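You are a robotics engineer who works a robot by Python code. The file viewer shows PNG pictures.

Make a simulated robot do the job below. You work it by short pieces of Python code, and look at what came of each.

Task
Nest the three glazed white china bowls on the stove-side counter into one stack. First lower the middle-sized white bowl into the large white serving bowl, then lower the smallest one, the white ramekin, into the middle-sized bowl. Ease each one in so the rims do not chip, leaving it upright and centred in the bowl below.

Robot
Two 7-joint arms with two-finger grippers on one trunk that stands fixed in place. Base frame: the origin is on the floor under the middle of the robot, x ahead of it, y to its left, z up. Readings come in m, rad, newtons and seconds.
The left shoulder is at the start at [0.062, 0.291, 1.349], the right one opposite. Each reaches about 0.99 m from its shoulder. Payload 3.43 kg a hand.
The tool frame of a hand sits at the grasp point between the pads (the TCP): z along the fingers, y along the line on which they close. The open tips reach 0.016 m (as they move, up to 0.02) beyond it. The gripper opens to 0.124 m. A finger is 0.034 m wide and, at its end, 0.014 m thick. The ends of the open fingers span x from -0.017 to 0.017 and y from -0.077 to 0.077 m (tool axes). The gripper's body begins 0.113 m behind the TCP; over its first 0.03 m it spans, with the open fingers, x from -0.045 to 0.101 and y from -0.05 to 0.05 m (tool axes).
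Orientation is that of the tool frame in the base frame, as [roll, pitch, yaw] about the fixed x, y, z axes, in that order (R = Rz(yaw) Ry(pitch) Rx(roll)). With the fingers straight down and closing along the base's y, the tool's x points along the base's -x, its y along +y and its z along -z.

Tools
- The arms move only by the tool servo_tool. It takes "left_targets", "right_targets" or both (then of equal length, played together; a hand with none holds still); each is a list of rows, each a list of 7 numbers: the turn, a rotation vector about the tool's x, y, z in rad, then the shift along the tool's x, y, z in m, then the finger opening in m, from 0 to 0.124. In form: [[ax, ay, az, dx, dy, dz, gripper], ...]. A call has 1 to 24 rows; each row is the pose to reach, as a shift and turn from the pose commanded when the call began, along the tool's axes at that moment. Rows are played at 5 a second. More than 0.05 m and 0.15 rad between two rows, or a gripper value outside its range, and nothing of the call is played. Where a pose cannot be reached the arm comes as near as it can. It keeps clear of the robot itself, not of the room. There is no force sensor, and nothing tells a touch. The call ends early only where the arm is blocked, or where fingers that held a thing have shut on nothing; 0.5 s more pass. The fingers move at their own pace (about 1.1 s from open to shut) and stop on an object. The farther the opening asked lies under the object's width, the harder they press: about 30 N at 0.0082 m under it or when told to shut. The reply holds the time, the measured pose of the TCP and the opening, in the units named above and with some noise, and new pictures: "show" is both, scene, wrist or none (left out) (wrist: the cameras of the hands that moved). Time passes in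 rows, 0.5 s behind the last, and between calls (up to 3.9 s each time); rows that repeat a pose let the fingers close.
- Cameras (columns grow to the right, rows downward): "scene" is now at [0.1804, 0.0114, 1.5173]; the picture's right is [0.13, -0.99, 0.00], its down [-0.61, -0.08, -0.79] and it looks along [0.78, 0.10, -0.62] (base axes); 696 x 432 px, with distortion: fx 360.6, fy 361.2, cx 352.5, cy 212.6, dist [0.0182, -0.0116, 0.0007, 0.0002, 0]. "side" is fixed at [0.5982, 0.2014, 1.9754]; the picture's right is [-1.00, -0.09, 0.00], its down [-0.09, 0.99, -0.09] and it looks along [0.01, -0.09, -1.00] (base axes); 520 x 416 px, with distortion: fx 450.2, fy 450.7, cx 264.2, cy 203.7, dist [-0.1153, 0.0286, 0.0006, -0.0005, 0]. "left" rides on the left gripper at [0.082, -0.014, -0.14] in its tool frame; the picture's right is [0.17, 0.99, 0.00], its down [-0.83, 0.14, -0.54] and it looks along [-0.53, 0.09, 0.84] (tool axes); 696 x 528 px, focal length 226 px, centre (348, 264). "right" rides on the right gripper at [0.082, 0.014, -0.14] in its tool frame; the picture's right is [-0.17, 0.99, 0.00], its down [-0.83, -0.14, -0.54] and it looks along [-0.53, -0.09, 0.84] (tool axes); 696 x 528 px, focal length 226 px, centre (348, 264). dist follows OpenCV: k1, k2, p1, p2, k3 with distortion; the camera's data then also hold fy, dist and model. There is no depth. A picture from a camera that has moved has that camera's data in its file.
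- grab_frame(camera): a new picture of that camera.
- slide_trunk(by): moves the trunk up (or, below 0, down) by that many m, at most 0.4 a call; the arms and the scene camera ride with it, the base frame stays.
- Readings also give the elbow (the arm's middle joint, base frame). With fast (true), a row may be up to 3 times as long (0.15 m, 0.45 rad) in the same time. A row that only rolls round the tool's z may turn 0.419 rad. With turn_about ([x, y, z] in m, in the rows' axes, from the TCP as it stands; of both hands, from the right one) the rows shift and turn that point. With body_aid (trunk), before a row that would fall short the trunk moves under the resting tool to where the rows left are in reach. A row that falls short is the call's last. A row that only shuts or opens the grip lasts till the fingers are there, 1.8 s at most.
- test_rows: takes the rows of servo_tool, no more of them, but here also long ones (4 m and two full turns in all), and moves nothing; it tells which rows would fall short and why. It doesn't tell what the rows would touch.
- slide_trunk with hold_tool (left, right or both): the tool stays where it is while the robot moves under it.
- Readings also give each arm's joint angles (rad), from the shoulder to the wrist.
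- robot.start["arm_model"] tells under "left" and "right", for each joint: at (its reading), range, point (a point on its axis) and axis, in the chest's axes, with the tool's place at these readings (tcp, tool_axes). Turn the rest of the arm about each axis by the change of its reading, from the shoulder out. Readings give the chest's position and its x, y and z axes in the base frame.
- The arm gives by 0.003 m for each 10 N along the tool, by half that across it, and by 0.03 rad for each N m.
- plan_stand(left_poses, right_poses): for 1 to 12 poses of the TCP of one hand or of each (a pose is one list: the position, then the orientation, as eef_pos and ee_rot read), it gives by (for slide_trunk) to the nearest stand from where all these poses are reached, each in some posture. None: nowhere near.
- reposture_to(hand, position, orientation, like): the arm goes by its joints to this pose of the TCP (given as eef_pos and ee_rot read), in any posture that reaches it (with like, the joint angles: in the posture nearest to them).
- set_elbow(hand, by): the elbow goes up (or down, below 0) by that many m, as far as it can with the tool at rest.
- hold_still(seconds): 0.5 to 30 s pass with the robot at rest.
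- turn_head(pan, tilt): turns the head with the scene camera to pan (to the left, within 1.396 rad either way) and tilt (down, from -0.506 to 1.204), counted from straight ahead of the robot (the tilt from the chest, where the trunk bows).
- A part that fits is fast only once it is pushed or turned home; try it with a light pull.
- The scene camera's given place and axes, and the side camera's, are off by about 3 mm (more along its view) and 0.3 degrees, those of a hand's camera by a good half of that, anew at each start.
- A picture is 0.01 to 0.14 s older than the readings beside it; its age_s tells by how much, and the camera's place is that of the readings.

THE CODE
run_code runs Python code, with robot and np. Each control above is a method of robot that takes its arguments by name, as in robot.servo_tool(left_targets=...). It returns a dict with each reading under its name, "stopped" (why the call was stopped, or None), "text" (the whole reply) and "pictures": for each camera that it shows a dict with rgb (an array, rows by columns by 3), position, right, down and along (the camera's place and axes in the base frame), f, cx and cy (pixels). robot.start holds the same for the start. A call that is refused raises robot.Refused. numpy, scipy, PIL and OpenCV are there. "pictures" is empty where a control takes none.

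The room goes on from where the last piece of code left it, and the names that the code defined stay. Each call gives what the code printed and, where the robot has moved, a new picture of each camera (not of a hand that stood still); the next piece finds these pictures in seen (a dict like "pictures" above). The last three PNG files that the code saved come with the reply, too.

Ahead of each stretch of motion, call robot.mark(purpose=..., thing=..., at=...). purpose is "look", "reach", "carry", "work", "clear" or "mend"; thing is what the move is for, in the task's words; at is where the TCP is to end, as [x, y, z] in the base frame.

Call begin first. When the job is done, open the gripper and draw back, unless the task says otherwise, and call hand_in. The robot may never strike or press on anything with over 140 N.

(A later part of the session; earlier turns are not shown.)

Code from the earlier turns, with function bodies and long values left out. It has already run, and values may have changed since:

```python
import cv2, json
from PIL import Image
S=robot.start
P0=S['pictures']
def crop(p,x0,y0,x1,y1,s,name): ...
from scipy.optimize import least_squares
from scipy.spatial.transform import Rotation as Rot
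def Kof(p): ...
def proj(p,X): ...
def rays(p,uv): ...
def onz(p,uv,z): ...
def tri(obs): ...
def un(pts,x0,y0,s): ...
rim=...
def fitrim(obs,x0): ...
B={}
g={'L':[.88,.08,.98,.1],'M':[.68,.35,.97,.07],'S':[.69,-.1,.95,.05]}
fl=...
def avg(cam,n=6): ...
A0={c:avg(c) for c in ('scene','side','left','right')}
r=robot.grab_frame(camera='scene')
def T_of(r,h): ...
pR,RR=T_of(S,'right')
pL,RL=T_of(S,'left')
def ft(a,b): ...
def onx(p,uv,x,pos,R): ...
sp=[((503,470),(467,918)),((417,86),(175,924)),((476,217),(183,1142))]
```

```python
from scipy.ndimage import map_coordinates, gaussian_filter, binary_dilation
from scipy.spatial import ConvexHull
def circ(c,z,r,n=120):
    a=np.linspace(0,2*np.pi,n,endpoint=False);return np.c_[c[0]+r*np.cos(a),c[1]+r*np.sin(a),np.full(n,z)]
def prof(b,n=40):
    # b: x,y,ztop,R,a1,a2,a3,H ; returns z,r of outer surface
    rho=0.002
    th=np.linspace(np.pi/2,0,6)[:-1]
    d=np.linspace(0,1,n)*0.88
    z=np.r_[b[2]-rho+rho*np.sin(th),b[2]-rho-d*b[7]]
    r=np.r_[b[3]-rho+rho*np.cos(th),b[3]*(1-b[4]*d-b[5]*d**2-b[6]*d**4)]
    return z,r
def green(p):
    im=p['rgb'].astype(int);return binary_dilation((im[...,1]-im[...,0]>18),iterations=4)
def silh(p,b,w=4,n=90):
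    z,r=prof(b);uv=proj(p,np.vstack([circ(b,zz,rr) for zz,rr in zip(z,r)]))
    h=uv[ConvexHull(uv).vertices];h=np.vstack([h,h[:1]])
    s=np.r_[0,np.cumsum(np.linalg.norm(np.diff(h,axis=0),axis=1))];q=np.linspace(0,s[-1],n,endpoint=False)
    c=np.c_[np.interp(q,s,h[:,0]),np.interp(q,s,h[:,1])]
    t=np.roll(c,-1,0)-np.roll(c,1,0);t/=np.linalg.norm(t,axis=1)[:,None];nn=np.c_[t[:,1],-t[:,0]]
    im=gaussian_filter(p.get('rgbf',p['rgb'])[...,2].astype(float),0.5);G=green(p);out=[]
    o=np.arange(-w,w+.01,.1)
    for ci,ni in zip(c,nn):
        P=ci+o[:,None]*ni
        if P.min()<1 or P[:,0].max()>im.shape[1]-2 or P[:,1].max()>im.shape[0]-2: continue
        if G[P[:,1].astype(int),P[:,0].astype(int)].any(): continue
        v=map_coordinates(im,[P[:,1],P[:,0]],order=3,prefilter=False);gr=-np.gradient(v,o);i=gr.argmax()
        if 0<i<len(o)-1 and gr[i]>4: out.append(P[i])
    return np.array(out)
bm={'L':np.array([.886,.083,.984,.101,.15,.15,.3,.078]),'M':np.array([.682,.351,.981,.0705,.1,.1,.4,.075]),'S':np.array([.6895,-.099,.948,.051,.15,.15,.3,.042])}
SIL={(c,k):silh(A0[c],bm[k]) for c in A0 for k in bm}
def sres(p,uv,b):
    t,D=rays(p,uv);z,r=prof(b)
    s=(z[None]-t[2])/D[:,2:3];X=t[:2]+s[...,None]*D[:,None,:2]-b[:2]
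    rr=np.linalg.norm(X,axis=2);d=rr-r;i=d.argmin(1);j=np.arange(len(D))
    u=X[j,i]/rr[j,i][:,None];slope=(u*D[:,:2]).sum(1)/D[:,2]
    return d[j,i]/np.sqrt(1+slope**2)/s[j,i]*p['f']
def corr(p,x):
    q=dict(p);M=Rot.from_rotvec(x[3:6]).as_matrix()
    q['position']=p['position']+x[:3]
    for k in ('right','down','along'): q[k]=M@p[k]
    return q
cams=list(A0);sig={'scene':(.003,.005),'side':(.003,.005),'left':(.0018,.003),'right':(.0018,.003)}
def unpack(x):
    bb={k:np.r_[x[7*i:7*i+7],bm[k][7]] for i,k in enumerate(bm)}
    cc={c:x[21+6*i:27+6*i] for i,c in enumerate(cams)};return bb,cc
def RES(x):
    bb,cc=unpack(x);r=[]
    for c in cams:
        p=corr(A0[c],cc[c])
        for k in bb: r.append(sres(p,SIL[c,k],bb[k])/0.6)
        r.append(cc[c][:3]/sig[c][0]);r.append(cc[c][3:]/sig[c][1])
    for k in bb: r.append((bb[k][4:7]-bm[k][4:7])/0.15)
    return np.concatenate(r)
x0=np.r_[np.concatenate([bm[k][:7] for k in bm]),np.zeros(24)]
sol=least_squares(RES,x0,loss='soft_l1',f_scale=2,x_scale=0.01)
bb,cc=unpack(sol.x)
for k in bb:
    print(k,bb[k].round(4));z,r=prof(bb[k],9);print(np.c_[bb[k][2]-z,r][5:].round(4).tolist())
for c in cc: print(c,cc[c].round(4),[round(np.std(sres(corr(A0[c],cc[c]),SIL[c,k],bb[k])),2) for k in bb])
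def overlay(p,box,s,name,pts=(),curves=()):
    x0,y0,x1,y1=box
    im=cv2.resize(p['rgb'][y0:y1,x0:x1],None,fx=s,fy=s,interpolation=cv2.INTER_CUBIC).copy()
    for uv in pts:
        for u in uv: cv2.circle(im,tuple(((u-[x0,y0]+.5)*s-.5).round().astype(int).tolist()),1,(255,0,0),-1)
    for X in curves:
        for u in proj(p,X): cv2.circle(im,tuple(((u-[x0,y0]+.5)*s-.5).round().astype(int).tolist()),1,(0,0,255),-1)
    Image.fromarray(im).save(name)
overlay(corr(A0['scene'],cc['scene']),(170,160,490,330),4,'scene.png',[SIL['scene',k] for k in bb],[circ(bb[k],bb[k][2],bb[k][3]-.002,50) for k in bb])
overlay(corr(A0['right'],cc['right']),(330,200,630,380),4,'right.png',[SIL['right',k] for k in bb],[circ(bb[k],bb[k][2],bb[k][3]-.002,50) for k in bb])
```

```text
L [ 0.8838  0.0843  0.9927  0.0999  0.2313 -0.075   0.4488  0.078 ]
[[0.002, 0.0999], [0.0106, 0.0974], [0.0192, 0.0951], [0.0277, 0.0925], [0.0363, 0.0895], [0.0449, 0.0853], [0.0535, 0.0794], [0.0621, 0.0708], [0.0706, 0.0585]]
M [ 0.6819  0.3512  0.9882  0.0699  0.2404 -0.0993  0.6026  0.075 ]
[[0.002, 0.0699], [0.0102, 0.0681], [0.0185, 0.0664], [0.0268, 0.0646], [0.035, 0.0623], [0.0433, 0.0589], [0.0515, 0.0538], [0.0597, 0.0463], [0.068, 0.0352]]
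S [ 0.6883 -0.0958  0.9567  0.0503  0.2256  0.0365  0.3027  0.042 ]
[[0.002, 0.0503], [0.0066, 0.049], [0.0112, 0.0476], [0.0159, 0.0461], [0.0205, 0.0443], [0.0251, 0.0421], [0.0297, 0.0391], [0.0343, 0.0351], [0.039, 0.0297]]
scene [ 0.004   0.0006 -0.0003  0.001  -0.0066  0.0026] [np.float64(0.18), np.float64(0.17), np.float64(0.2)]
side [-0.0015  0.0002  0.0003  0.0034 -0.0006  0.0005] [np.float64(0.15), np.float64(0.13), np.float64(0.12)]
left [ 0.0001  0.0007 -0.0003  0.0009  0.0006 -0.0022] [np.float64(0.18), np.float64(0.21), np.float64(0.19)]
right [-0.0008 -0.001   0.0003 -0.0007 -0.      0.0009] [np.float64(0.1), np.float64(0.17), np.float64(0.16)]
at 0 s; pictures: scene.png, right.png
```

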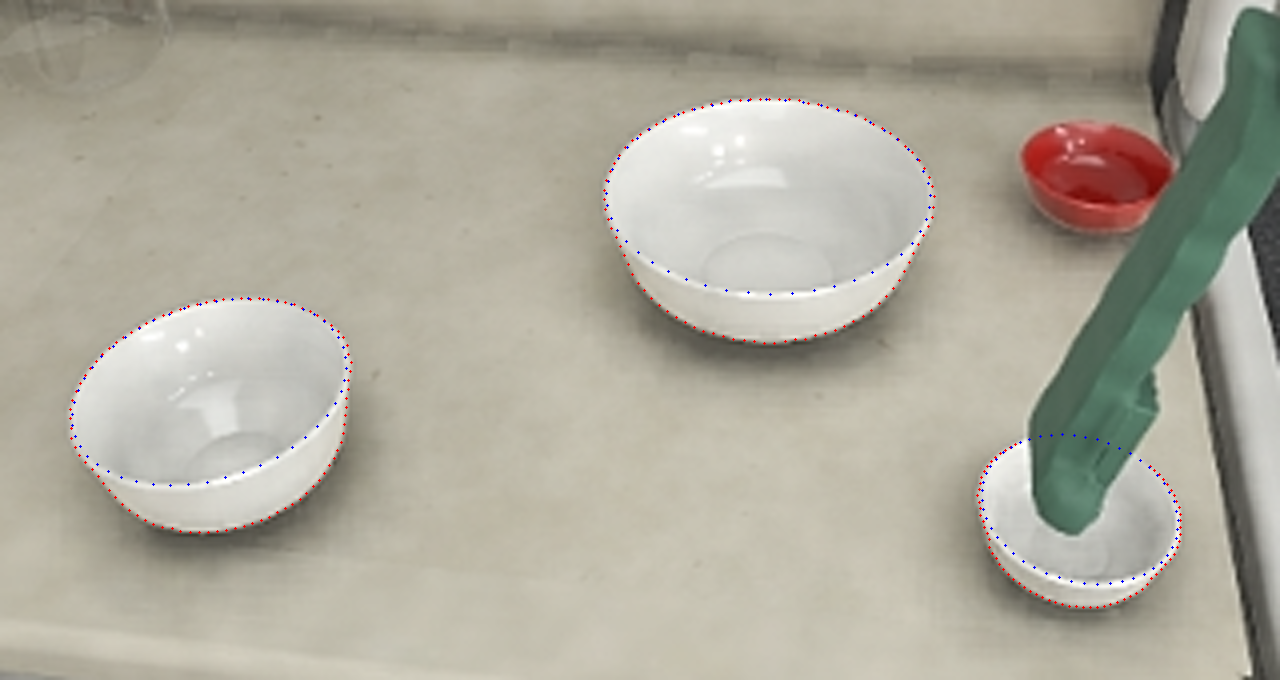

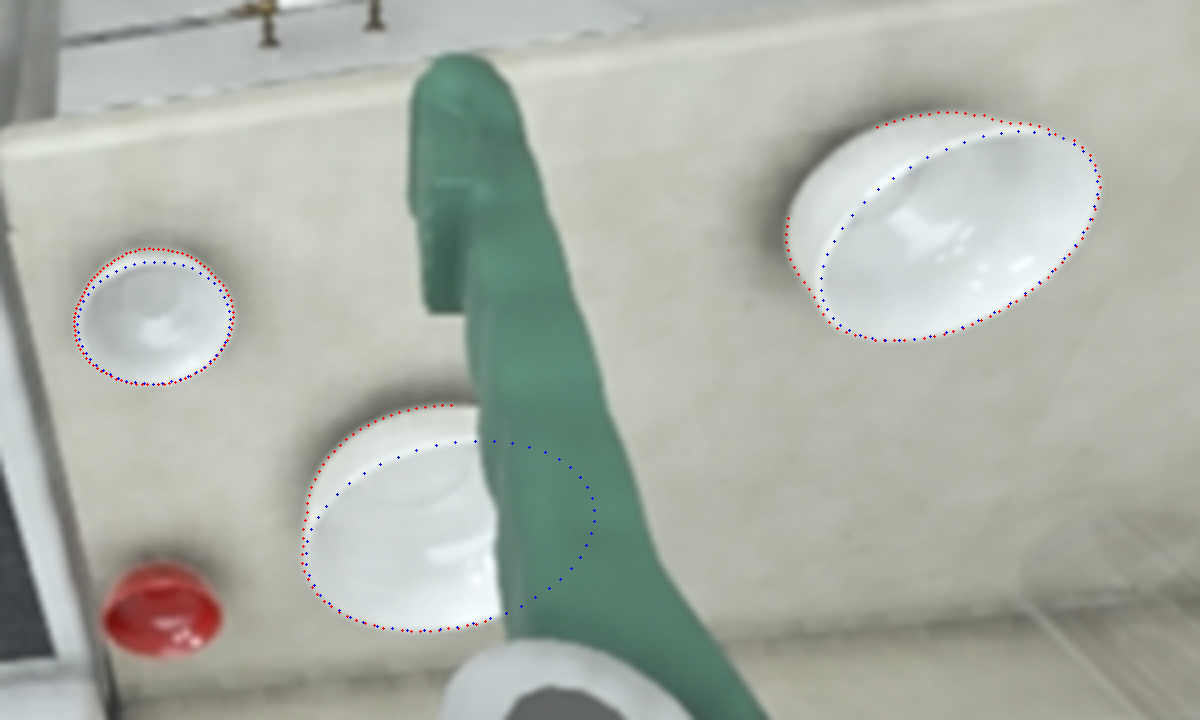

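```python
C0={c:corr(A0[c],cc[c]) for c in A0}
print('speck',tri([(C0['scene'],un([(503,470)],180,175,6)[0]),(C0['side'],un([(467,918)],70,50,4)[0])]))
print('corner',tri([(C0['side'],un([(402,432)],160,280,4)[0]),(C0['scene'],un([(238,619)],0,0,2)[0])]))
print('corner2',tri([(C0['side'],un([(783,140)],70,50,4)[0]),(C0['scene'],un([(965,657)],0,0,2)[0])]))
fl['L']['scene']=un([(995,318),(1188,318),(1090,259),(1030,277),(1150,275)],180,175,6)
fl['M']['scene']=un([(218,620),(310,559),(360,573),(260,574)],180,175,6)
for k in fl:
    def f(x):
        return np.concatenate([np.linalg.norm(onz(C0[c],uv,x[0])[:,:2]-bb[k][:2],axis=1)-x[1] for c,uv in fl[k].items()])
    s=least_squares(f,[.92,.03]);print('floor',k,s.x.round(4),s.fun.std().round(4))
def ft(a,b):
    X,e=tri([(C0['scene'],un([a],400,130,5)[0]),(C0['right'],un([b],170,190,3)[0])]);return ((X-pR)@RR).round(4),e
print('pivot',ft((538,266),(914,594)))
print('pad top inner corner -y finger',ft((1010,737),(262,255)))
print('pad top far corner -y finger',ft((953,632),(303,330)))
print('pad top outer corner -y finger',ft((1040,735),(243,255)))
print('pad bottom corner -y finger',ft((997,840),(272,195)))
print('pad top inner corner +y',ft((298,662),(803,170)))
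for h,(p,R) in (('left',(pL,RL)),('right',(pR,RR))):
    print(h,((A0[h]['position']-p)@R).round(4),(A0[h]['along']@R).round(4))
def enh(p,box,s,name,lo=150,hi=240):
    x0,y0,x1,y1=box
    im=p.get('rgbf',p['rgb']).astype(np.float32)[y0:y1,x0:x1]
    im=cv2.resize(im,None,fx=s,fy=s,interpolation=cv2.INTER_CUBIC)
    Image.fromarray(np.clip((im-lo)/(hi-lo)*255,0,255).astype(np.uint8)).save(name)
enh(A0['scene'],(570,210,650,320),10,'scene.png',40,170)
enh(A0['left'],(190,200,500,380),4,'left.png',40,170)
enh(A0['scene'],(0,70,130,220),7,'scene2.png',40,200)
```

```text
speck (array([0.77095888, 0.30460389, 0.91716422]), [array([ 0.2, -0.1]), array([0. , 0.2])])
corner (array([0.57561747, 0.5380153 , 0.91894747]), [array([0.1, 0.2]), array([ 0.2, -0.1])])
corner2 (array([ 0.63010374, -0.17961427,  0.91486508]), [array([-0. , -0.1]), array([-0.1, -0. ])])
floor L [0.924  0.0416] 0.001
floor M [0.9233 0.0282] 0.0005
floor S [0.9234 0.0195] 0.0016
pivot (array([ 0.0158,  0.0356, -0.1085]), [array([ 0.1, -0.3]), array([-0.1, -0.7])])
pad top inner corner -y finger (array([ 0.0042, -0.0643, -0.0165]), [array([-1. , -0.2]), array([-1.1, -0. ])])
pad top far corner -y finger (array([-0.013 , -0.0589, -0.0235]), [array([-1.1, -0.3]), array([-1.2, -0.2])])
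pad top outer corner -y finger (array([ 0.0075, -0.0659, -0.0208]), [array([-1. , -0.1]), array([-1.2,  0.1])])
pad bottom corner -y finger (array([ 0.0093, -0.0673,  0.0029]), [array([-1.8, -0.4]), array([-1.8, -0.1])])
pad top inner corner +y (array([ 0.0117,  0.0529, -0.0257]), [array([-0.1, -0.4]), array([-0.3, -0.4])])
left [ 0.0799 -0.015  -0.1403] [-0.5311  0.0892  0.8427]
right [ 0.0807  0.0132 -0.1415] [-0.532  -0.0891  0.842 ]
at 0 s; pictures: scene.png, left.png, scene2.png
```

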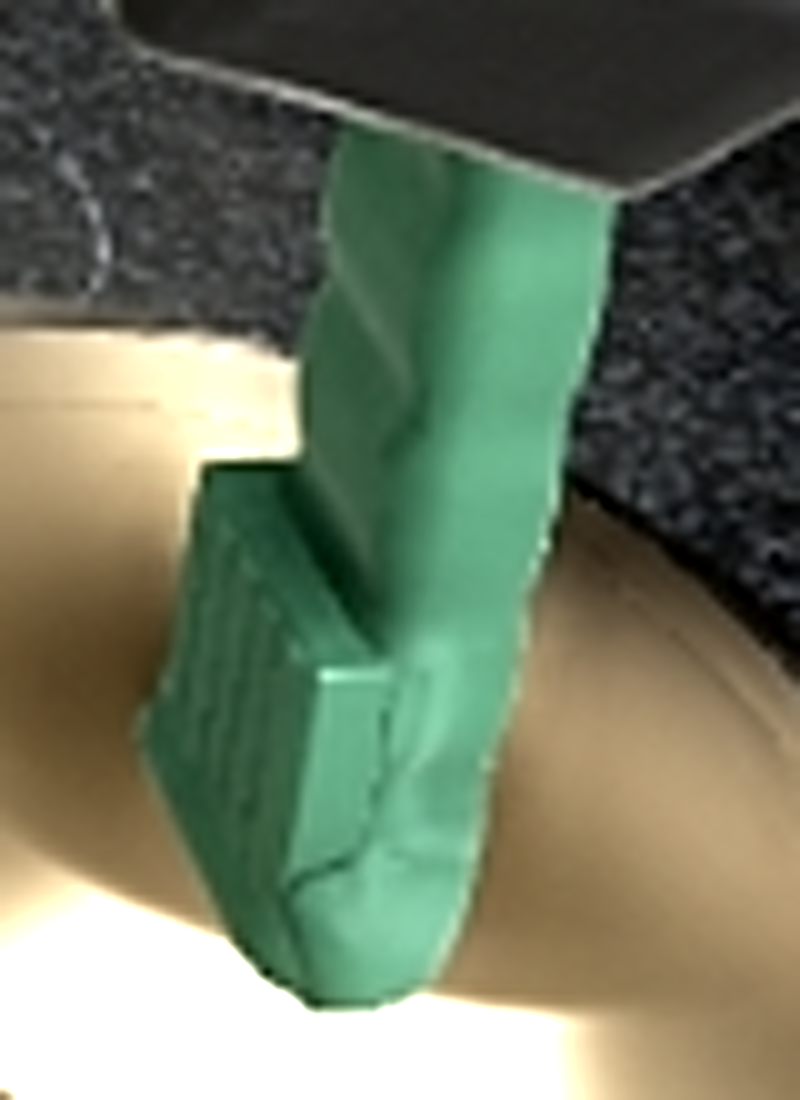

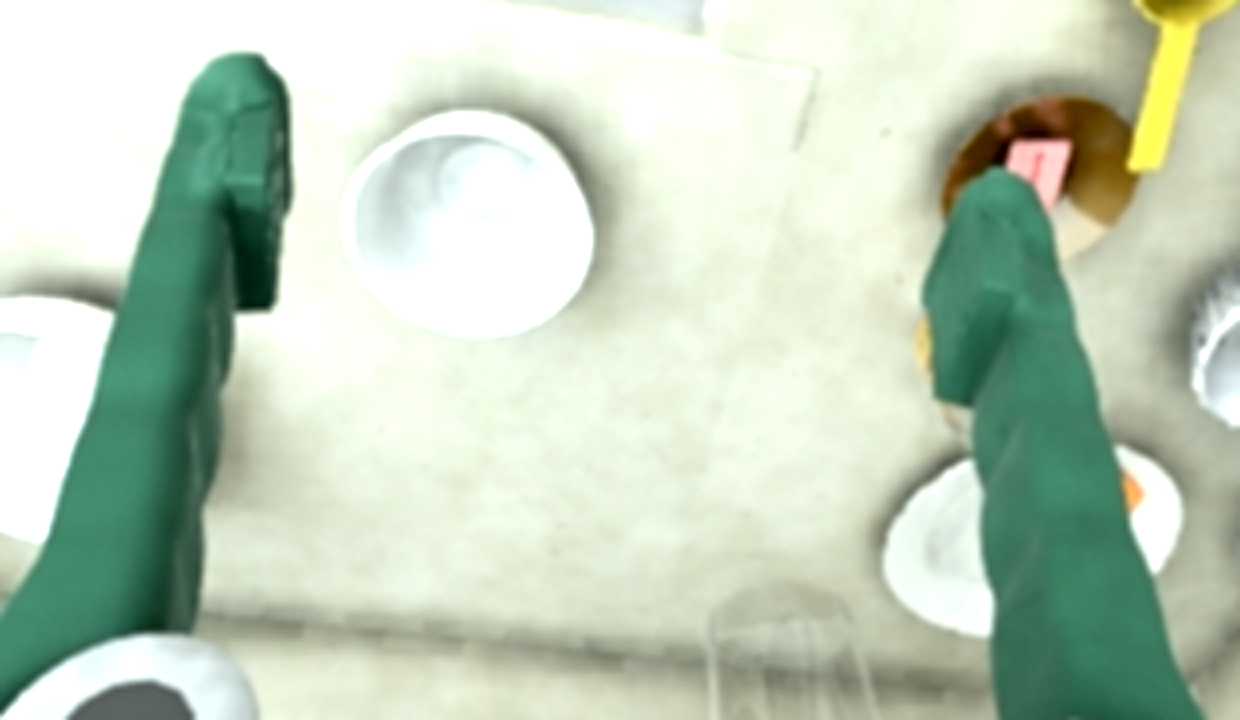

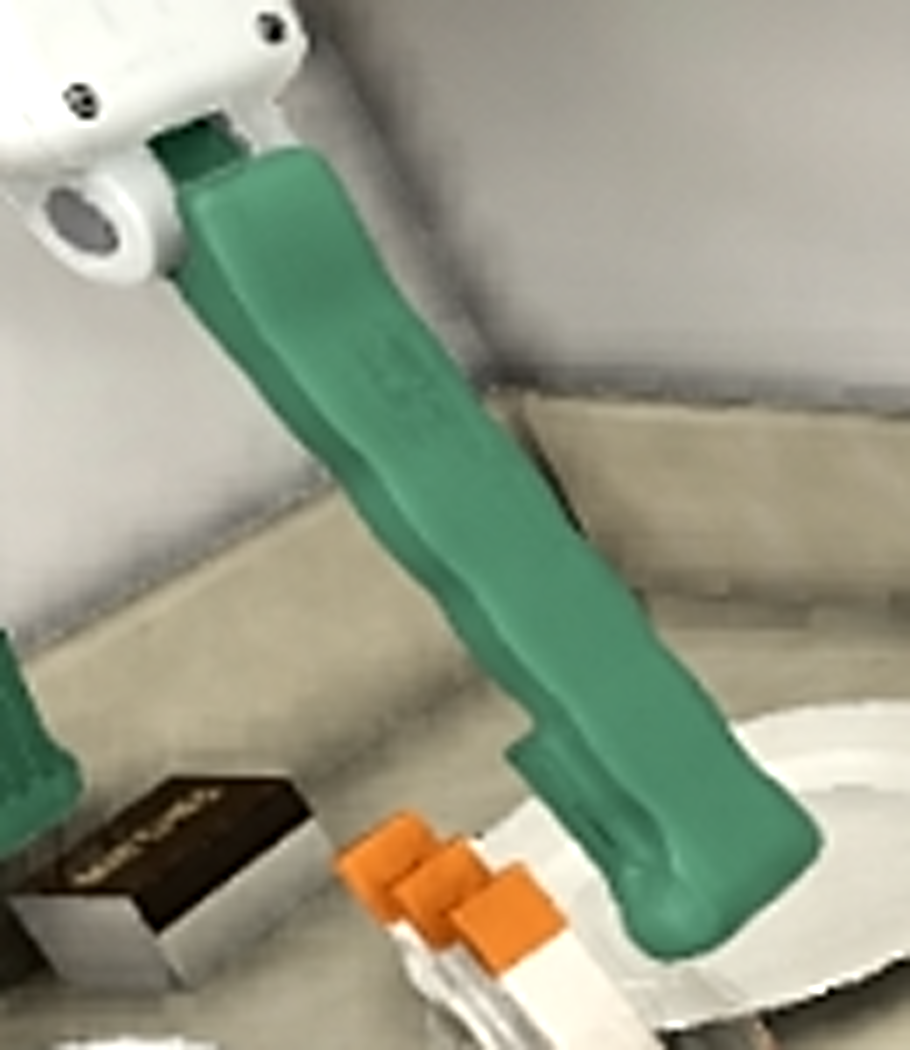

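```python
Rdown=np.diag([-1.,1,-1])
def Rt(head,tilt,spin=0):
    # fingers lean towards azimuth 'head' by 'tilt' from straight down; spin about tool z (deg)
    return Rot.from_euler('z',head,degrees=True).as_matrix()@Rot.from_euler('y',-tilt,degrees=True).as_matrix()@Rdown@Rot.from_euler('z',spin,degrees=True).as_matrix()
def eul(R): return Rot.from_matrix(R).as_euler('xyz').tolist()
for h,hd in (('left',-14),('right',24)):
    for tilt in (0,10,15,20,25,30,35,40):
        r=robot.plan_stand(**{h+'_poses':[[.884,.084,.968]+eul(Rt(hd,tilt))]})
        print(h,tilt,r['text'].replace('\n',' | '))
for h,hd in (('left',-14),('right',24)):
  for spin in (90,-90):
    for tilt in (0,10,20,25):
        u=np.array([np.cos(np.radians(hd)),np.sin(np.radians(hd))])
        r=robot.plan_stand(**{h+'_poses':[[*(bb['L'][:2]-.04*u),.968]+eul(Rt(hd,tilt,spin))]})
        print(h,'rim',spin,tilt,r['text'].replace('\n',' | '))
```

```text
left 0 by: None
left 10 by: None
left 15 by: None
left 20 by: None
left 25 by: -0.3
left 30 by: -0.3
left 35 by: -0.3
left 40 by: -0.3
right 0 by: None
right 10 by: None
right 15 by: None
right 20 by: None
right 25 by: None
right 30 by: None
right 35 by: None
right 40 by: None
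left rim 90 0 by: None
left rim 90 10 by: None
left rim 90 20 by: -0.2
left rim 90 25 by: -0.3
left rim -90 0 by: None
left rim -90 10 by: None
left rim -90 20 by: -0.3
left rim -90 25 by: -0.2
right rim 90 0 by: None
right rim 90 10 by: None
right rim 90 20 by: None
right rim 90 25 by: None
right rim -90 0 by: None
right rim -90 10 by: None
right rim -90 20 by: None
right rim -90 25 by: None
at 0 s; pictures: scene, side
```

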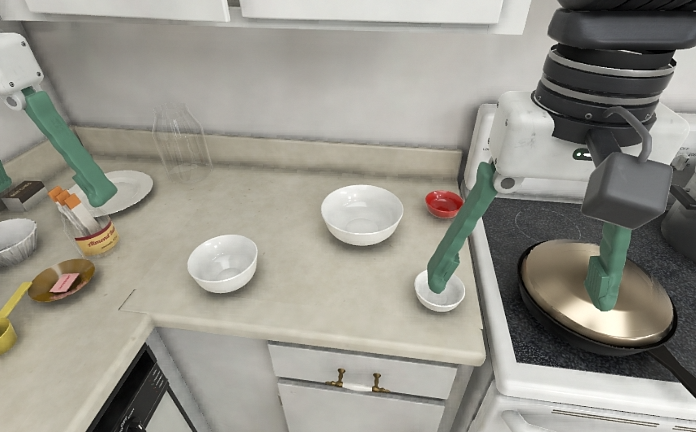

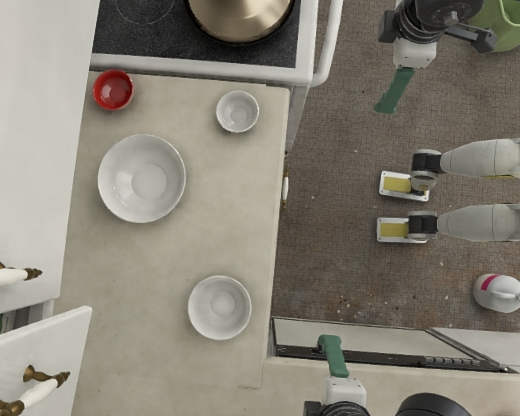

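```python
AM=S['arm_model']
def fk(h,q,cp=None,ca=None,pts=False):
    m=AM[h];cp=np.array(S['chest position'] if cp is None else cp);Cm=np.array(S['chest axes'] if ca is None else ca).T
    R=np.eye(3);t=np.zeros(3);P=[]
    for i in range(7):
        a=np.array(m['axis'][i]);a/=np.linalg.norm(a);p=np.array(m['point'][i])
        P.append(cp+Cm@(R@p+t))
        Ri=cv2.Rodrigues(a*(q[i]-m['at'][i]))[0]
        t=t+R@(p-Ri@p);R=R@Ri
    pos=cp+Cm@(R@np.array(m['tcp'])+t);Rr=Cm@R@np.array(m['tool_axes']).T
    return (pos,Rr,np.array(P)) if pts else (pos,Rr)
print(fk('left',S['left_joint angles'],pts=True))
def rows_for(p0,R0,poses):
    return [[*Rot.from_matrix(R0.T@R).as_rotvec().tolist(),*(R0.T@(np.array(p)-p0)).tolist(),float(g)] for p,R,g in poses]
for h,hd,p0,R0 in (('left',-14,pL,RL),('right',24,pR,RR)):
  u=np.array([np.cos(np.radians(hd)),np.sin(np.radians(hd))])
  for off,spin,tilts in ((0,0,(25,35,45,55)),(.04,90,(15,25,35,45)),(.04,-90,(15,25,35,45)),(.064,90,(15,25)),(.064,-90,(15,25))):
    for tilt in tilts:
        r=robot.test_rows(**{h+'_targets':rows_for(p0,R0,[([*(bb['L'][:2]-off*u),.968],Rt(hd,tilt,spin),.05)])})
        print(h,off,spin,tilt,r['text'].replace('\n',' | '))
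```

```text
: row 1 (row 1: joint 2, 5 at its end (1 is at the shoulder); short by 0.317 m and 0.332 rad; another posture of the arm reaches the last pose; with body_aid the robot looks for a place from which the rows are in reach)
left 0 0 45 left hand would fall short: row 1 (row 1: joint 2 at its end (1 is at the shoulder); short by 0.278 m and 0.367 rad; another posture of the arm reaches the last pose; with body_aid the robot looks for a place from which the rows are in reach)
left 0 0 55 left hand would fall short: row 1 (row 1: joint 1, 2 at its end (1 is at the shoulder); short by 0.225 m and 0.349 rad; another posture of the arm reaches the last pose; with body_aid the robot looks for a place from which the rows are in reach)
left 0.04 90 15 left hand would fall short: row 1 (row 1: joint 2, 5 at its end (1 is at the shoulder); short by 0.375 m and 1.169 rad; the last pose is in reach with the trunk moved by -0.05 m; with body_aid the robot looks for a place from which the rows are in reach)
left 0.04 90 25 left hand would fall short: row 1 (row 1: joint 2, 5 at its end (1 is at the shoulder); short by 0.353 m and 1.117 rad; another posture of the arm reaches the last pose; with body_aid the robot looks for a place from which the rows are in reach)
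left 0.04 90 35 left hand would fall short: row 1 (row 1: joint 2, 5 at its end (1 is at the shoulder); short by 0.333 m and 1.082 rad; another posture of the arm reaches the last pose; with body_aid the robot looks for a place from which the rows are in reach)
left 0.04 90 45 left hand would fall short: row 1 (row 1: joint 2, 5 at its end (1 is at the shoulder); short by 0.313 m and 1.03 rad; another posture of the arm reaches the last pose; with body_aid the robot looks for a place from which the rows are in reach)
left 0.04 -90 15 left hand would fall short: row 1 (row 1: joint 2, 5, 7 at its end (1 is at the shoulder); short by 0.335 m and 0.785 rad; the last pose is in reach with the trunk moved by -0.05 m; with body_aid the robot looks for a place from which the rows are in reach)
left 0.04 -90 25 left hand would fall short: row 1 (row 1: joint 5, 7 at its end (1 is at the shoulder); short by 0.338 m and 0.82 rad; another posture of the arm reaches the last pose; with body_aid the robot looks for a place from which the rows are in reach)
left 0.04 -90 35 left hand would fall short: row 1 (row 1: joint 5, 7 at its end (1 is at the shoulder); short by 0.337 m and 0.838 rad; another posture of the arm reaches the last pose; with body_aid the robot looks for a place from which the rows are in reach)
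left 0.04 -90 45 left hand would fall short: row 1 (row 1: joint 5, 7 at its end (1 is at the shoulder); short by 0.334 m and 0.873 rad; another posture of the arm reaches the last pose; with body_aid the robot looks for a place from which the rows are in reach)
left 0.064 90 15 left hand would fall short: row 1 (row 1: joint 2, 5 at its end (1 is at the shoulder); short by 0.346 m and 1.117 rad; another posture of the arm reaches the last pose; with body_aid the robot looks for a place from which the rows are in reach)
left 0.064 90 25 left hand would fall short: row 1 (row 1: joint 2, 5 at its end (1 is at the shoulder); short by 0.325 m and 1.065 rad; another posture of the arm reaches the last pose; with body_aid the robot looks for a place from which the rows are in reach)
left 0.064 -90 15 left hand would fall short: row 1 (row 1: joint 2, 5, 7 at its end (1 is at the shoulder); short by 0.333 m and 0.803 rad; another posture of the arm reaches the last pose; with body_aid the robot looks for a place from which the rows are in reach)
left 0.064 -90 25 left hand would fall short: row 1 (row 1: joint 5, 7 at its end (1 is at the shoulder); short by 0.339 m and 0.838 rad; another posture of the arm reaches the last pose; with body_aid the robot looks for a place from which the rows are in reach)
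right 0 0 25 right hand would fall short: row 1 (row 1: the arm would meet the robot's body; short by 0.428 m and 0.436 rad; no clear posture reaches the last pose from here; with body_aid the robot looks for a place from which the rows are in reach)
right 0 0 35 right hand would fall short: row 1 (row 1: the arm would meet the robot's body; short by 0.413 m and 0.524 rad; no clear posture reaches the last pose from here; with body_aid the robot looks for a place from which the rows are in reach)
right 0 0 45 right hand would fall short: row 1 (row 1: the arm would meet the robot's body; short by 0.397 m and 0.611 rad; the last pose is in reach with the trunk moved by -0.05 m; with body_aid the robot looks for a place from which the rows are in reach)
right 0 0 55 right hand would fall short: row 1 (row 1: the arm would meet the robot's body; short by 0.378 m and 0.681 rad; another posture of the arm reaches the last pose; with body_aid the robot looks for a place from which the rows are in reach)
right 0.04 90 15 right hand would fall short: row 1 (row 1: the arm would meet the robot's body; short by 0.24 m and 0.506 rad; no clear posture reaches the last pose from here; with body_aid the robot looks for a place from which the rows are in reach)
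right 0.04 90 25 right hand would fall short: row 1 (row 1: the arm would meet the robot's body; short by 0.173 m and 0.384 rad; no clear posture reaches the last pose from here; with body_aid the robot looks for a place from which the rows are in reach)
right 0.04 90 35 right hand would fall short: row 1 (row 1: the arm would meet the robot's body; short by 0.049 m and 0.105 rad; the last pose is in reach with the trunk moved by -0.05 m; with body_aid the robot looks for a place from which the rows are in reach)
right 0.04 90 45 every row is in reach
right 0.04 -90 15 right hand would fall short: row 1 (row 1: joint 1, 7 at its end (1 is at the shoulder); short by 0.531 m and 1.92 rad; no clear posture reaches the last pose from here; with body_aid the robot looks for a place from which the rows are in reach)
right 0.04 -90 25 right hand would fall short: row 1 (row 1: joint 1, 7 at its end (1 is at the shoulder); short by 0.531 m and 1.937 rad; no clear posture reaches the last pose from here; with body_aid the robot looks for a place from which the rows are in reach)
right 0.04 -90 35 right hand would fall short: row 1 (row 1: joint 1, 7 at its end (1 is at the shoulder); short by 0.53 m and 1.972 rad; the last pose is in reach with the trunk moved by -0.05 m; with body_aid the robot looks for a place from which the rows are in reach)
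right 0.04 -90 45 right hand would fall short: row 1 (row 1: joint 1, 7 at its end (1 is at the shoulder); short by 0.529 m and 2.007 rad; another posture of the arm reaches the last pose; with body_aid the robot looks for a place from which the rows are in reach)
right 0.064 90 15 right hand would fall short: row 1 (row 1: the arm would meet the robot's body; short by 0.212 m and 0.471 rad; no clear posture reaches the last pose from here; with body_aid the robot looks for a place from which the rows are in reach)
right 0.064 90 25 right hand would fall short: row 1 (row 1: the arm would meet the robot's body; short by 0.141 m and 0.332 rad; no clear posture reaches the last pose from here; it does with the tool turned by [0.209, -0.471, 0.0] rad about the base axes; with body_aid the robot looks for a place from which the rows are in reach)
right 0.064 -90 15 right hand would fall short: row 1 (row 1: joint 1, 7 at its end (1 is at the shoulder); short by 0.512 m and 1.92 rad; no clear posture reaches the last pose from here; with body_aid the robot looks for a place from which the rows are in reach)
right 0.064 -90 25 right hand would fall short: row 1 (row 1: joint 1, 7 at its end (1 is at the shoulder); short by 0.512 m and 1.937 rad; no clear posture reaches the last pose from here; it does with the tool turned by [0.209, -0.471, 0.0] rad about the base axes; with body_aid the robot looks for a place from which the rows are in reach)
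at 0 s; pictures: scene, side
```

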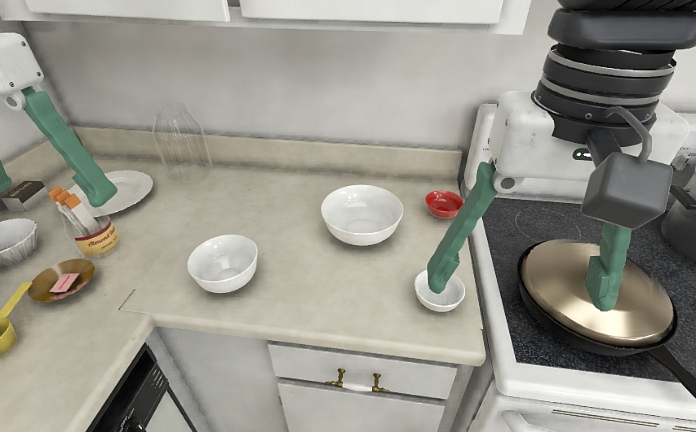

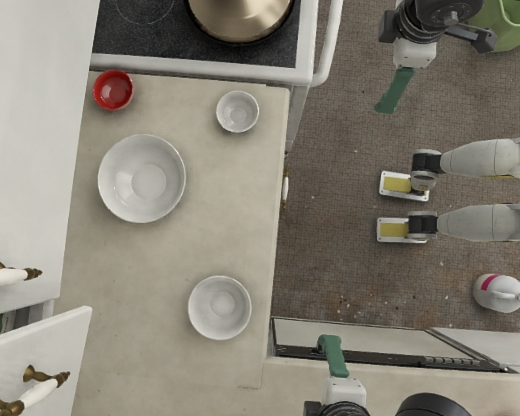

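```python
import re,time
def short(t):
    m=re.search(r'(another posture[^;)]*|the last pose is in reach[^;)]*|no clear[^;)]*(; it does[^;)]*)?|every row is in reach)',t);return m.group(0) if m else t
for h,hd,p0,R0 in (('left',-14,pL,RL),('right',24,pR,RR)):
  u=np.array([np.cos(np.radians(hd)),np.sin(np.radians(hd))])
  for off,spin,tilts in ((0,0,(0,10,15,20,25,30,35,40)),(.04,90,(0,5,10,15,20,25,30))):
    for tilt in tilts:
        if h=='right' and tilt<25: continue
        r=robot.test_rows(**{h+'_targets':rows_for(p0,R0,[([*(bb['L'][:2]-off*u),.968],Rt(hd,tilt,spin),.05)])})
        print(h,off,spin,tilt,short(r['text']))
def ik(h,p,R,q0,cp=None,ca=None,w=0.002):
    lo,hi=np.array(AM[h]['range']).T;q0=np.clip(q0,lo+.021,hi-.021)
    def f(q):
        pp,Rr=fk(h,q,cp,ca);return np.r_[pp-p,0.3*cv2.Rodrigues(Rr@R.T)[0].ravel(),w*(q-q0)]
    s=least_squares(f,q0,bounds=(lo+.02,hi-.02),max_nfev=60)
    return s.x,np.linalg.norm(s.fun[:6])
rng=np.random.default_rng(0)
def iks(h,p,R,n=25,**k):
    lo,hi=np.array(AM[h]['range']).T;out=[]
    for _ in range(n):
        q,e=ik(h,np.array(p),R,rng.uniform(lo,hi),**k)
        if e<.002: out.append(q)
    return out
u=np.array([np.cos(np.radians(-14)),np.sin(np.radians(-14))])
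for spin in (90,-90):
    print('spin',spin)
    for q in sorted(iks('left',[*(bb['L'][:2]-.064*u),.985],Rt(-14,25,spin),n=16),key=lambda q:q[2]): print(q.round(2),fk('left',q,pts=True)[2][3].round(2))
```

```text
left 0 0 0 no clear posture reaches the last pose from here
left 0 0 10 no clear posture reaches the last pose from here
left 0 0 15 the last pose is in reach with the trunk moved by -0.3 m
left 0 0 20 the last pose is in reach with the trunk moved by -0.1 m
left 0 0 25 the last pose is in reach with the trunk moved by -0.05 m
left 0 0 30 the last pose is in reach with the trunk moved by -0.05 m
left 0 0 35 another posture of the arm reaches the last pose
left 0 0 40 another posture of the arm reaches the last pose
left 0.04 90 0 no clear posture reaches the last pose from here
left 0.04 90 5 no clear posture reaches the last pose from here
left 0.04 90 10 the last pose is in reach with the trunk moved by -0.1 m
left 0.04 90 15 the last pose is in reach with the trunk moved by -0.05 m
left 0.04 90 20 another posture of the arm reaches the last pose
left 0.04 90 25 another posture of the arm reaches the last pose
left 0.04 90 30 another posture of the arm reaches the last pose
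right 0 0 25 no clear posture reaches the last pose from here
right 0 0 30 no clear posture reaches the last pose from here
right 0 0 35 no clear posture reaches the last pose from here
right 0 0 40 no clear posture reaches the last pose from here
right 0.04 90 25 no clear posture reaches the last pose from here
right 0.04 90 30 no clear posture reaches the last pose from here
spin 90
[ 1.94 -0.   -1.92  0.64 -0.95  0.06  0.5 ] [0.45 0.26 1.33]
[ 1.66  0.01 -0.83  0.55 -1.06 -0.79 -0.22] [0.44 0.27 1.25]
[ 1.65  0.   -0.78  0.56 -1.05 -0.82 -0.26] [0.44 0.27 1.25]
[ 1.56 -0.01 -0.55  0.62 -0.97 -1.03 -0.45] [0.43 0.27 1.22]
[ 1.34 -0.15 -0.18  0.87 -0.33 -1.38 -1.24] [0.39 0.23 1.15]
[ 1.32 -0.18 -0.16  0.9  -0.13 -1.39 -1.44] [0.38 0.22 1.15]
[ 1.43 -0.38  0.11  0.71  0.83 -1.2  -2.46] [0.39 0.15 1.19]
spin -90
[ 1.82  0.01 -1.43  0.53 -1.08 -0.29 -2.98] [0.44 0.26 1.3 ]
[ 1.69  0.01 -0.93  0.53 -1.07 -0.7   2.98] [0.44 0.27 1.26]
[ 1.69  0.01 -0.92  0.53 -1.07 -0.7   2.98] [0.44 0.27 1.26]
[ 1.42 -0.08 -0.27  0.78 -0.69 -1.28  2.3 ] [0.41 0.25 1.18]
[ 1.35 -0.13 -0.19  0.86 -0.43 -1.36  2.01] [0.39 0.24 1.16]
[ 1.34 -0.14 -0.18  0.87 -0.38 -1.37  1.95] [0.39 0.23 1.15]
[ 1.32 -0.18 -0.16  0.9  -0.11 -1.39  1.69] [0.38 0.22 1.15]
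[ 1.34 -0.29 -0.08  0.84  0.5  -1.35  1.08] [0.38 0.18 1.16]
at 0 s; pictures: scene, side
```

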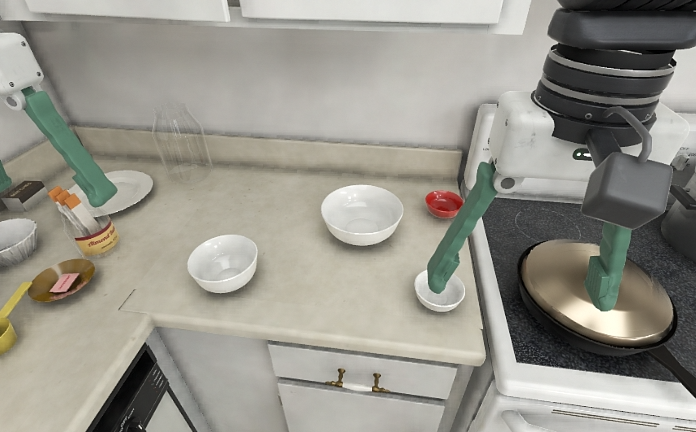

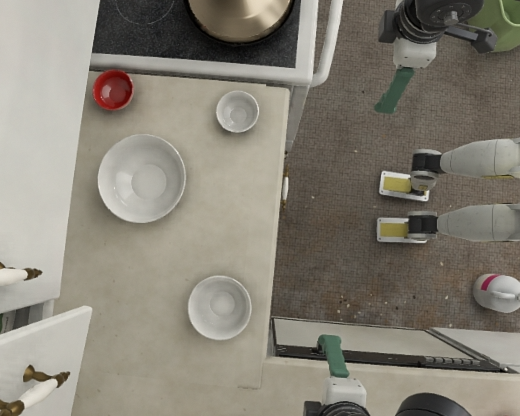

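```python
def standing(p,base,top):
    b=onz(p,[base],.916)[0];t,D=rays(p,[top]);d=D[0];s=((b-t)[:2]@d[:2])/(d[:2]@d[:2]);return b.round(3),(t+s*d).round(3)
for n,b,t in (('water',(500,105),(612,92)),('redlid',(515,153),(575,161)),('cups',(620,123),(695,124)),('shaker',(535,203),(574,212)),('white',(522,240),(565,262)),('blue',(590,215),(695,235))):
    print(n,*standing(C0['left'],b,t))
print('cab corner',onz(C0['left'],[(585,372),(695,280),(640,440)],1.375).round(3))
q0=np.array(S['left_joint angles'])
cM=bb['M'][:2];cL=bb['L'][:2];cS=bb['S'][:2]
def uvec(hd): return np.array([np.cos(np.radians(hd)),np.sin(np.radians(hd)),0])
def pathinfo(q0,q1,**k):
    F=[fk('left',q0+(q1-q0)*s,pts=True,**k) for s in np.linspace(0,1,21)]
    P=np.array([f[0] for f in F]);E=np.array([f[2][3] for f in F]);W=np.array([f[2][5] for f in F])
    d=P[-1]-P[0];s=np.clip((P-P[0])@d/(d@d),0,1);dev=np.linalg.norm(P-P[0]-s[:,None]*d,axis=1).max()
    return dict(dev=round(dev,3),zmin=P[:,2].min().round(3),ymax=P[:,1].max().round(3),xmax=P[:,0].max().round(3),Ey=E[:,1].max().round(2),Ez=E[:,2].min().round(2),Wy=W[:,1].max().round(2))
for hd in (-14,-35):
  for spin in (90,-90):
    p=np.r_[cM,1.26]-uvec(hd)*.085
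    print(hd,spin,p.round(3))
    for q in sorted(iks('left',p,Rt(hd,22,spin),n=14),key=lambda q:q[2]): print(' ',q.round(2),fk('left',q,pts=True)[2][3].round(2),{k:float(v) for k,v in pathinfo(q0,q).items()})
```

```text
water [0.334 0.674 0.916] [0.332 0.673 1.125]
redlid [0.403 0.746 0.916] [0.399 0.746 1.056]
cups [0.322 0.916 0.916] [0.322 0.916 1.027]
shaker [0.491 0.849 0.916] [0.479 0.851 1.009]
white [0.582 0.873 0.916] [0.572 0.877 1.036]
blue [0.496 0.994 0.916] [0.468 0.997 1.084]
cab corner [[0.47  0.504 1.375]
 [0.425 0.502 1.375]
 [0.52  0.578 1.375]]
-14 90 [0.599 0.372 1.26 ]
  [ 2.95  0.8  -2.38  1.86 -1.05  0.35  0.76] [0.24 0.55 1.57] {'dev': 0.196, 'zmin': 1.151, 'ymax': 0.591, 'xmax': 0.599, 'Ey': 0.68, 'Ez': 1.35, 'Wy': 0.68}
  [ 2.58  0.92 -1.78  1.8  -1.45  0.19  0.65] [0.28 0.58 1.49] {'dev': 0.21, 'zmin': 1.162, 'ymax': 0.607, 'xmax': 0.599, 'Ey': 0.68, 'Ez': 1.35, 'Wy': 0.67}
  [-0.01  2.55  0.37  1.89 -0.66  0.45  0.88] [0.22 0.5  1.64] {'dev': 0.009, 'zmin': 1.26, 'ymax': 0.413, 'xmax': 0.599, 'Ey': 0.51, 'Ez': 1.63, 'Wy': 0.41}
  [-0.01  2.55  0.37  1.89 -0.66  0.45  0.88] [0.22 0.5  1.64] {'dev': 0.009, 'zmin': 1.26, 'ymax': 0.413, 'xmax': 0.599, 'Ey': 0.51, 'Ez': 1.63, 'Wy': 0.41}
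  [-0.01  2.55  0.37  1.89 -0.66  0.45  0.88] [0.22 0.5  1.64] {'dev': 0.009, 'zmin': 1.26, 'ymax': 0.413, 'xmax': 0.599, 'Ey': 0.51, 'Ez': 1.63, 'Wy': 0.41}
  [ 2.8  -0.38  2.12  1.84  1.2   0.3   1.53] [0.32 0.17 1.61] {'dev': 0.83, 'zmin': 1.078, 'ymax': 0.836, 'xmax': 0.599, 'Ey': 0.68, 'Ez': 1.27, 'Wy': 0.79}
  [ 2.95 -0.28  2.37  1.87  0.93  0.39  1.45] [0.29 0.21 1.65] {'dev': 0.85, 'zmin': 1.041, 'ymax': 0.796, 'xmax': 0.599, 'Ey': 0.68, 'Ez': 1.29, 'Wy': 0.78}
  [ 2.95 -0.28  2.37  1.87  0.93  0.39  1.45] [0.29 0.21 1.65] {'dev': 0.85, 'zmin': 1.041, 'ymax': 0.796, 'xmax': 0.599, 'Ey': 0.68, 'Ez': 1.29, 'Wy': 0.78}
-14 -90 [0.599 0.372 1.26 ]
  [ 2.95  0.8  -2.38  1.86 -1.05  0.35 -2.39] [0.24 0.55 1.57] {'dev': 0.196, 'zmin': 1.151, 'ymax': 0.591, 'xmax': 0.599, 'Ey': 0.68, 'Ez': 1.35, 'Wy': 0.68}
  [-0.01  2.55  0.37  1.89 -0.66  0.45 -2.26] [0.22 0.5  1.64] {'dev': 0.009, 'zmin': 1.26, 'ymax': 0.413, 'xmax': 0.599, 'Ey': 0.51, 'Ez': 1.63, 'Wy': 0.41}
-35 90 [0.612 0.4   1.26 ]
  [ 2.58  0.96 -1.83  1.63 -1.4   0.33  0.11] [0.27 0.59 1.48] {'dev': 0.219, 'zmin': 1.166, 'ymax': 0.619, 'xmax': 0.612, 'Ey': 0.68, 'Ez': 1.35, 'Wy': 0.7}
  [ 2.53  0.96 -1.75  1.62 -1.45  0.31  0.1 ] [0.27 0.59 1.48] {'dev': 0.22, 'zmin': 1.168, 'ymax': 0.62, 'xmax': 0.612, 'Ey': 0.68, 'Ez': 1.35, 'Wy': 0.7}
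  [ 2.53  0.96 -1.75  1.62 -1.45  0.31  0.1 ] [0.27 0.59 1.48] {'dev': 0.22, 'zmin': 1.168, 'ymax': 0.62, 'xmax': 0.612, 'Ey': 0.68, 'Ez': 1.35, 'Wy': 0.7}
  [-0.02  2.55  0.22  1.75 -0.47  0.64  0.47] [0.22 0.5  1.63] {'dev': 0.007, 'zmin': 1.26, 'ymax': 0.413, 'xmax': 0.612, 'Ey': 0.51, 'Ez': 1.63, 'Wy': 0.45}
  [-0.02  2.55  0.22  1.75 -0.47  0.64  0.47] [0.22 0.5  1.63] {'dev': 0.007, 'zmin': 1.26, 'ymax': 0.413, 'xmax': 0.612, 'Ey': 0.51, 'Ez': 1.63, 'Wy': 0.45}
  [-0.06  2.46  0.36  1.74 -0.65  0.61  0.39] [0.22 0.53 1.61] {'dev': 0.005, 'zmin': 1.26, 'ymax': 0.413, 'xmax': 0.612, 'Ey': 0.53, 'Ez': 1.61, 'Wy': 0.45}
  [-0.13  2.37  0.54  1.72 -0.85  0.57  0.31] [0.23 0.55 1.58] {'dev': 0.005, 'zmin': 1.26, 'ymax': 0.413, 'xmax': 0.612, 'Ey': 0.55, 'Ez': 1.58, 'Wy': 0.45}
  [-0.62  2.18  1.39  1.62 -1.45  0.31  0.1 ] [0.27 0.59 1.48] {'dev': 0.032, 'zmin': 1.26, 'ymax': 0.413, 'xmax': 0.612, 'Ey': 0.59, 'Ez': 1.48, 'Wy': 0.45}
  [ 2.67 -0.23  1.99  1.62  1.45  0.31  1.26] [0.36 0.23 1.59] {'dev': 0.854, 'zmin': 1.075, 'ymax': 0.879, 'xmax': 0.612, 'Ey': 0.68, 'Ez': 1.27, 'Wy': 0.82}
  [ 2.67 -0.23  1.99  1.62  1.45  0.31  1.26] [0.36 0.23 1.59] {'dev': 0.854, 'zmin': 1.075, 'ymax': 0.879, 'xmax': 0.612, 'Ey': 0.68, 'Ez': 1.27, 'Wy': 0.82}
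  [ 2.67 -0.23  1.99  1.62  1.45  0.31  1.26] [0.36 0.23 1.59] {'dev': 0.854, 'zmin': 1.075, 'ymax': 0.879, 'xmax': 0.612, 'Ey': 0.68, 'Ez': 1.27, 'Wy': 0.82}
-35 -90 [0.612 0.4   1.26 ]
  [ 2.87  0.87 -2.32  1.69 -1.09  0.49 -2.93] [0.24 0.57 1.54] {'dev': 0.207, 'zmin': 1.153, 'ymax': 0.604, 'xmax': 0.612, 'Ey': 0.68, 'Ez': 1.35, 'Wy': 0.7}
  [ 2.74  0.93 -2.1   1.66 -1.25  0.42 -2.98] [0.26 0.58 1.52] {'dev': 0.214, 'zmin': 1.158, 'ymax': 0.611, 'xmax': 0.612, 'Ey': 0.68, 'Ez': 1.35, 'Wy': 0.7}
  [-0.02  2.55  0.22  1.75 -0.47  0.64 -2.67] [0.22 0.5  1.63] {'dev': 0.007, 'zmin': 1.26, 'ymax': 0.413, 'xmax': 0.612, 'Ey': 0.51, 'Ez': 1.63, 'Wy': 0.45}
  [-0.02  2.55  0.22  1.75 -0.47  0.64 -2.67] [0.22 0.5  1.63] {'dev': 0.007, 'zmin': 1.26, 'ymax': 0.413, 'xmax': 0.612, 'Ey': 0.51, 'Ez': 1.63, 'Wy': 0.45}
  [-0.17  2.33  0.62  1.71 -0.92  0.54 -2.86] [0.23 0.56 1.57] {'dev': 0.006, 'zmin': 1.26, 'ymax': 0.413, 'xmax': 0.612, 'Ey': 0.56, 'Ez': 1.57, 'Wy': 0.45}
  [ 2.67 -0.23  1.99  1.62  1.45  0.31 -1.88] [0.36 0.23 1.59] {'dev': 0.854, 'zmin': 1.075, 'ymax': 0.879, 'xmax': 0.612, 'Ey': 0.68, 'Ez': 1.27, 'Wy': 0.82}
at 0 s; pictures: none, as the robot has not moved
```

```python
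robot.mark(purpose="look",thing="free room for the left elbow",at=S['left_eef_pos'])
r=robot.turn_head(pan=1.2,tilt=0.35);print(r['text'])
HL=r['pictures']['scene'];print({k:v for k,v in HL.items() if k!='rgb'})
crop(HL,0,0,696,432,2,'scene.png')
```

```text
clock: 1.7
left_eef_pos: [0.4834, 0.4141, 1.286]
left_ee_rot: [3.141, 0.0, -3.141]
left_gripper_width: 0.1239
left_joint angles: [0.017, 2.494, 0.517, 1.85, -1.218, 0.777, 2.421]
left_elbow: [0.2031, 0.5076, 1.6311]
right_eef_pos: [0.421, -0.1007, 1.2735]
right_ee_rot: [-3.141, 0.0, -3.141]
right_gripper_width: 0.1239
right_joint angles: [2.805, 0.305, -1.824, 1.986, -1.239, 0.733, -3.011]
right_elbow: [0.3192, -0.379, 1.6198]
trunk travel left (down, up): [-0.5, 0.09]
chest position: [0.0441, 0.0008, 1.3575]
chest axes: [[0.923, 0.0, -0.3849], [0.0, 1.0, 0.0], [0.3849, 0.0, 0.923]]
head pan, tilt: [1.203, 0.353]
{'position': array([0.1284, 0.0869, 1.5455]), 'right': array([ 0.9327, -0.3607,  0.    ]), 'down': array([-0.1244, -0.3217, -0.9386]), 'along': array([ 0.3386,  0.8755, -0.3449]), 'f': 360.6, 'cx': 352.5, 'cy': 212.6, 'fy': 361.2, 'dist': array([ 0.0182, -0.0116,  0.0007,  0.0002,  0.    ]), 'model': 'radial', 'age_s': 0.103}
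at 2 s; pictures: scene, side, scene.png
```

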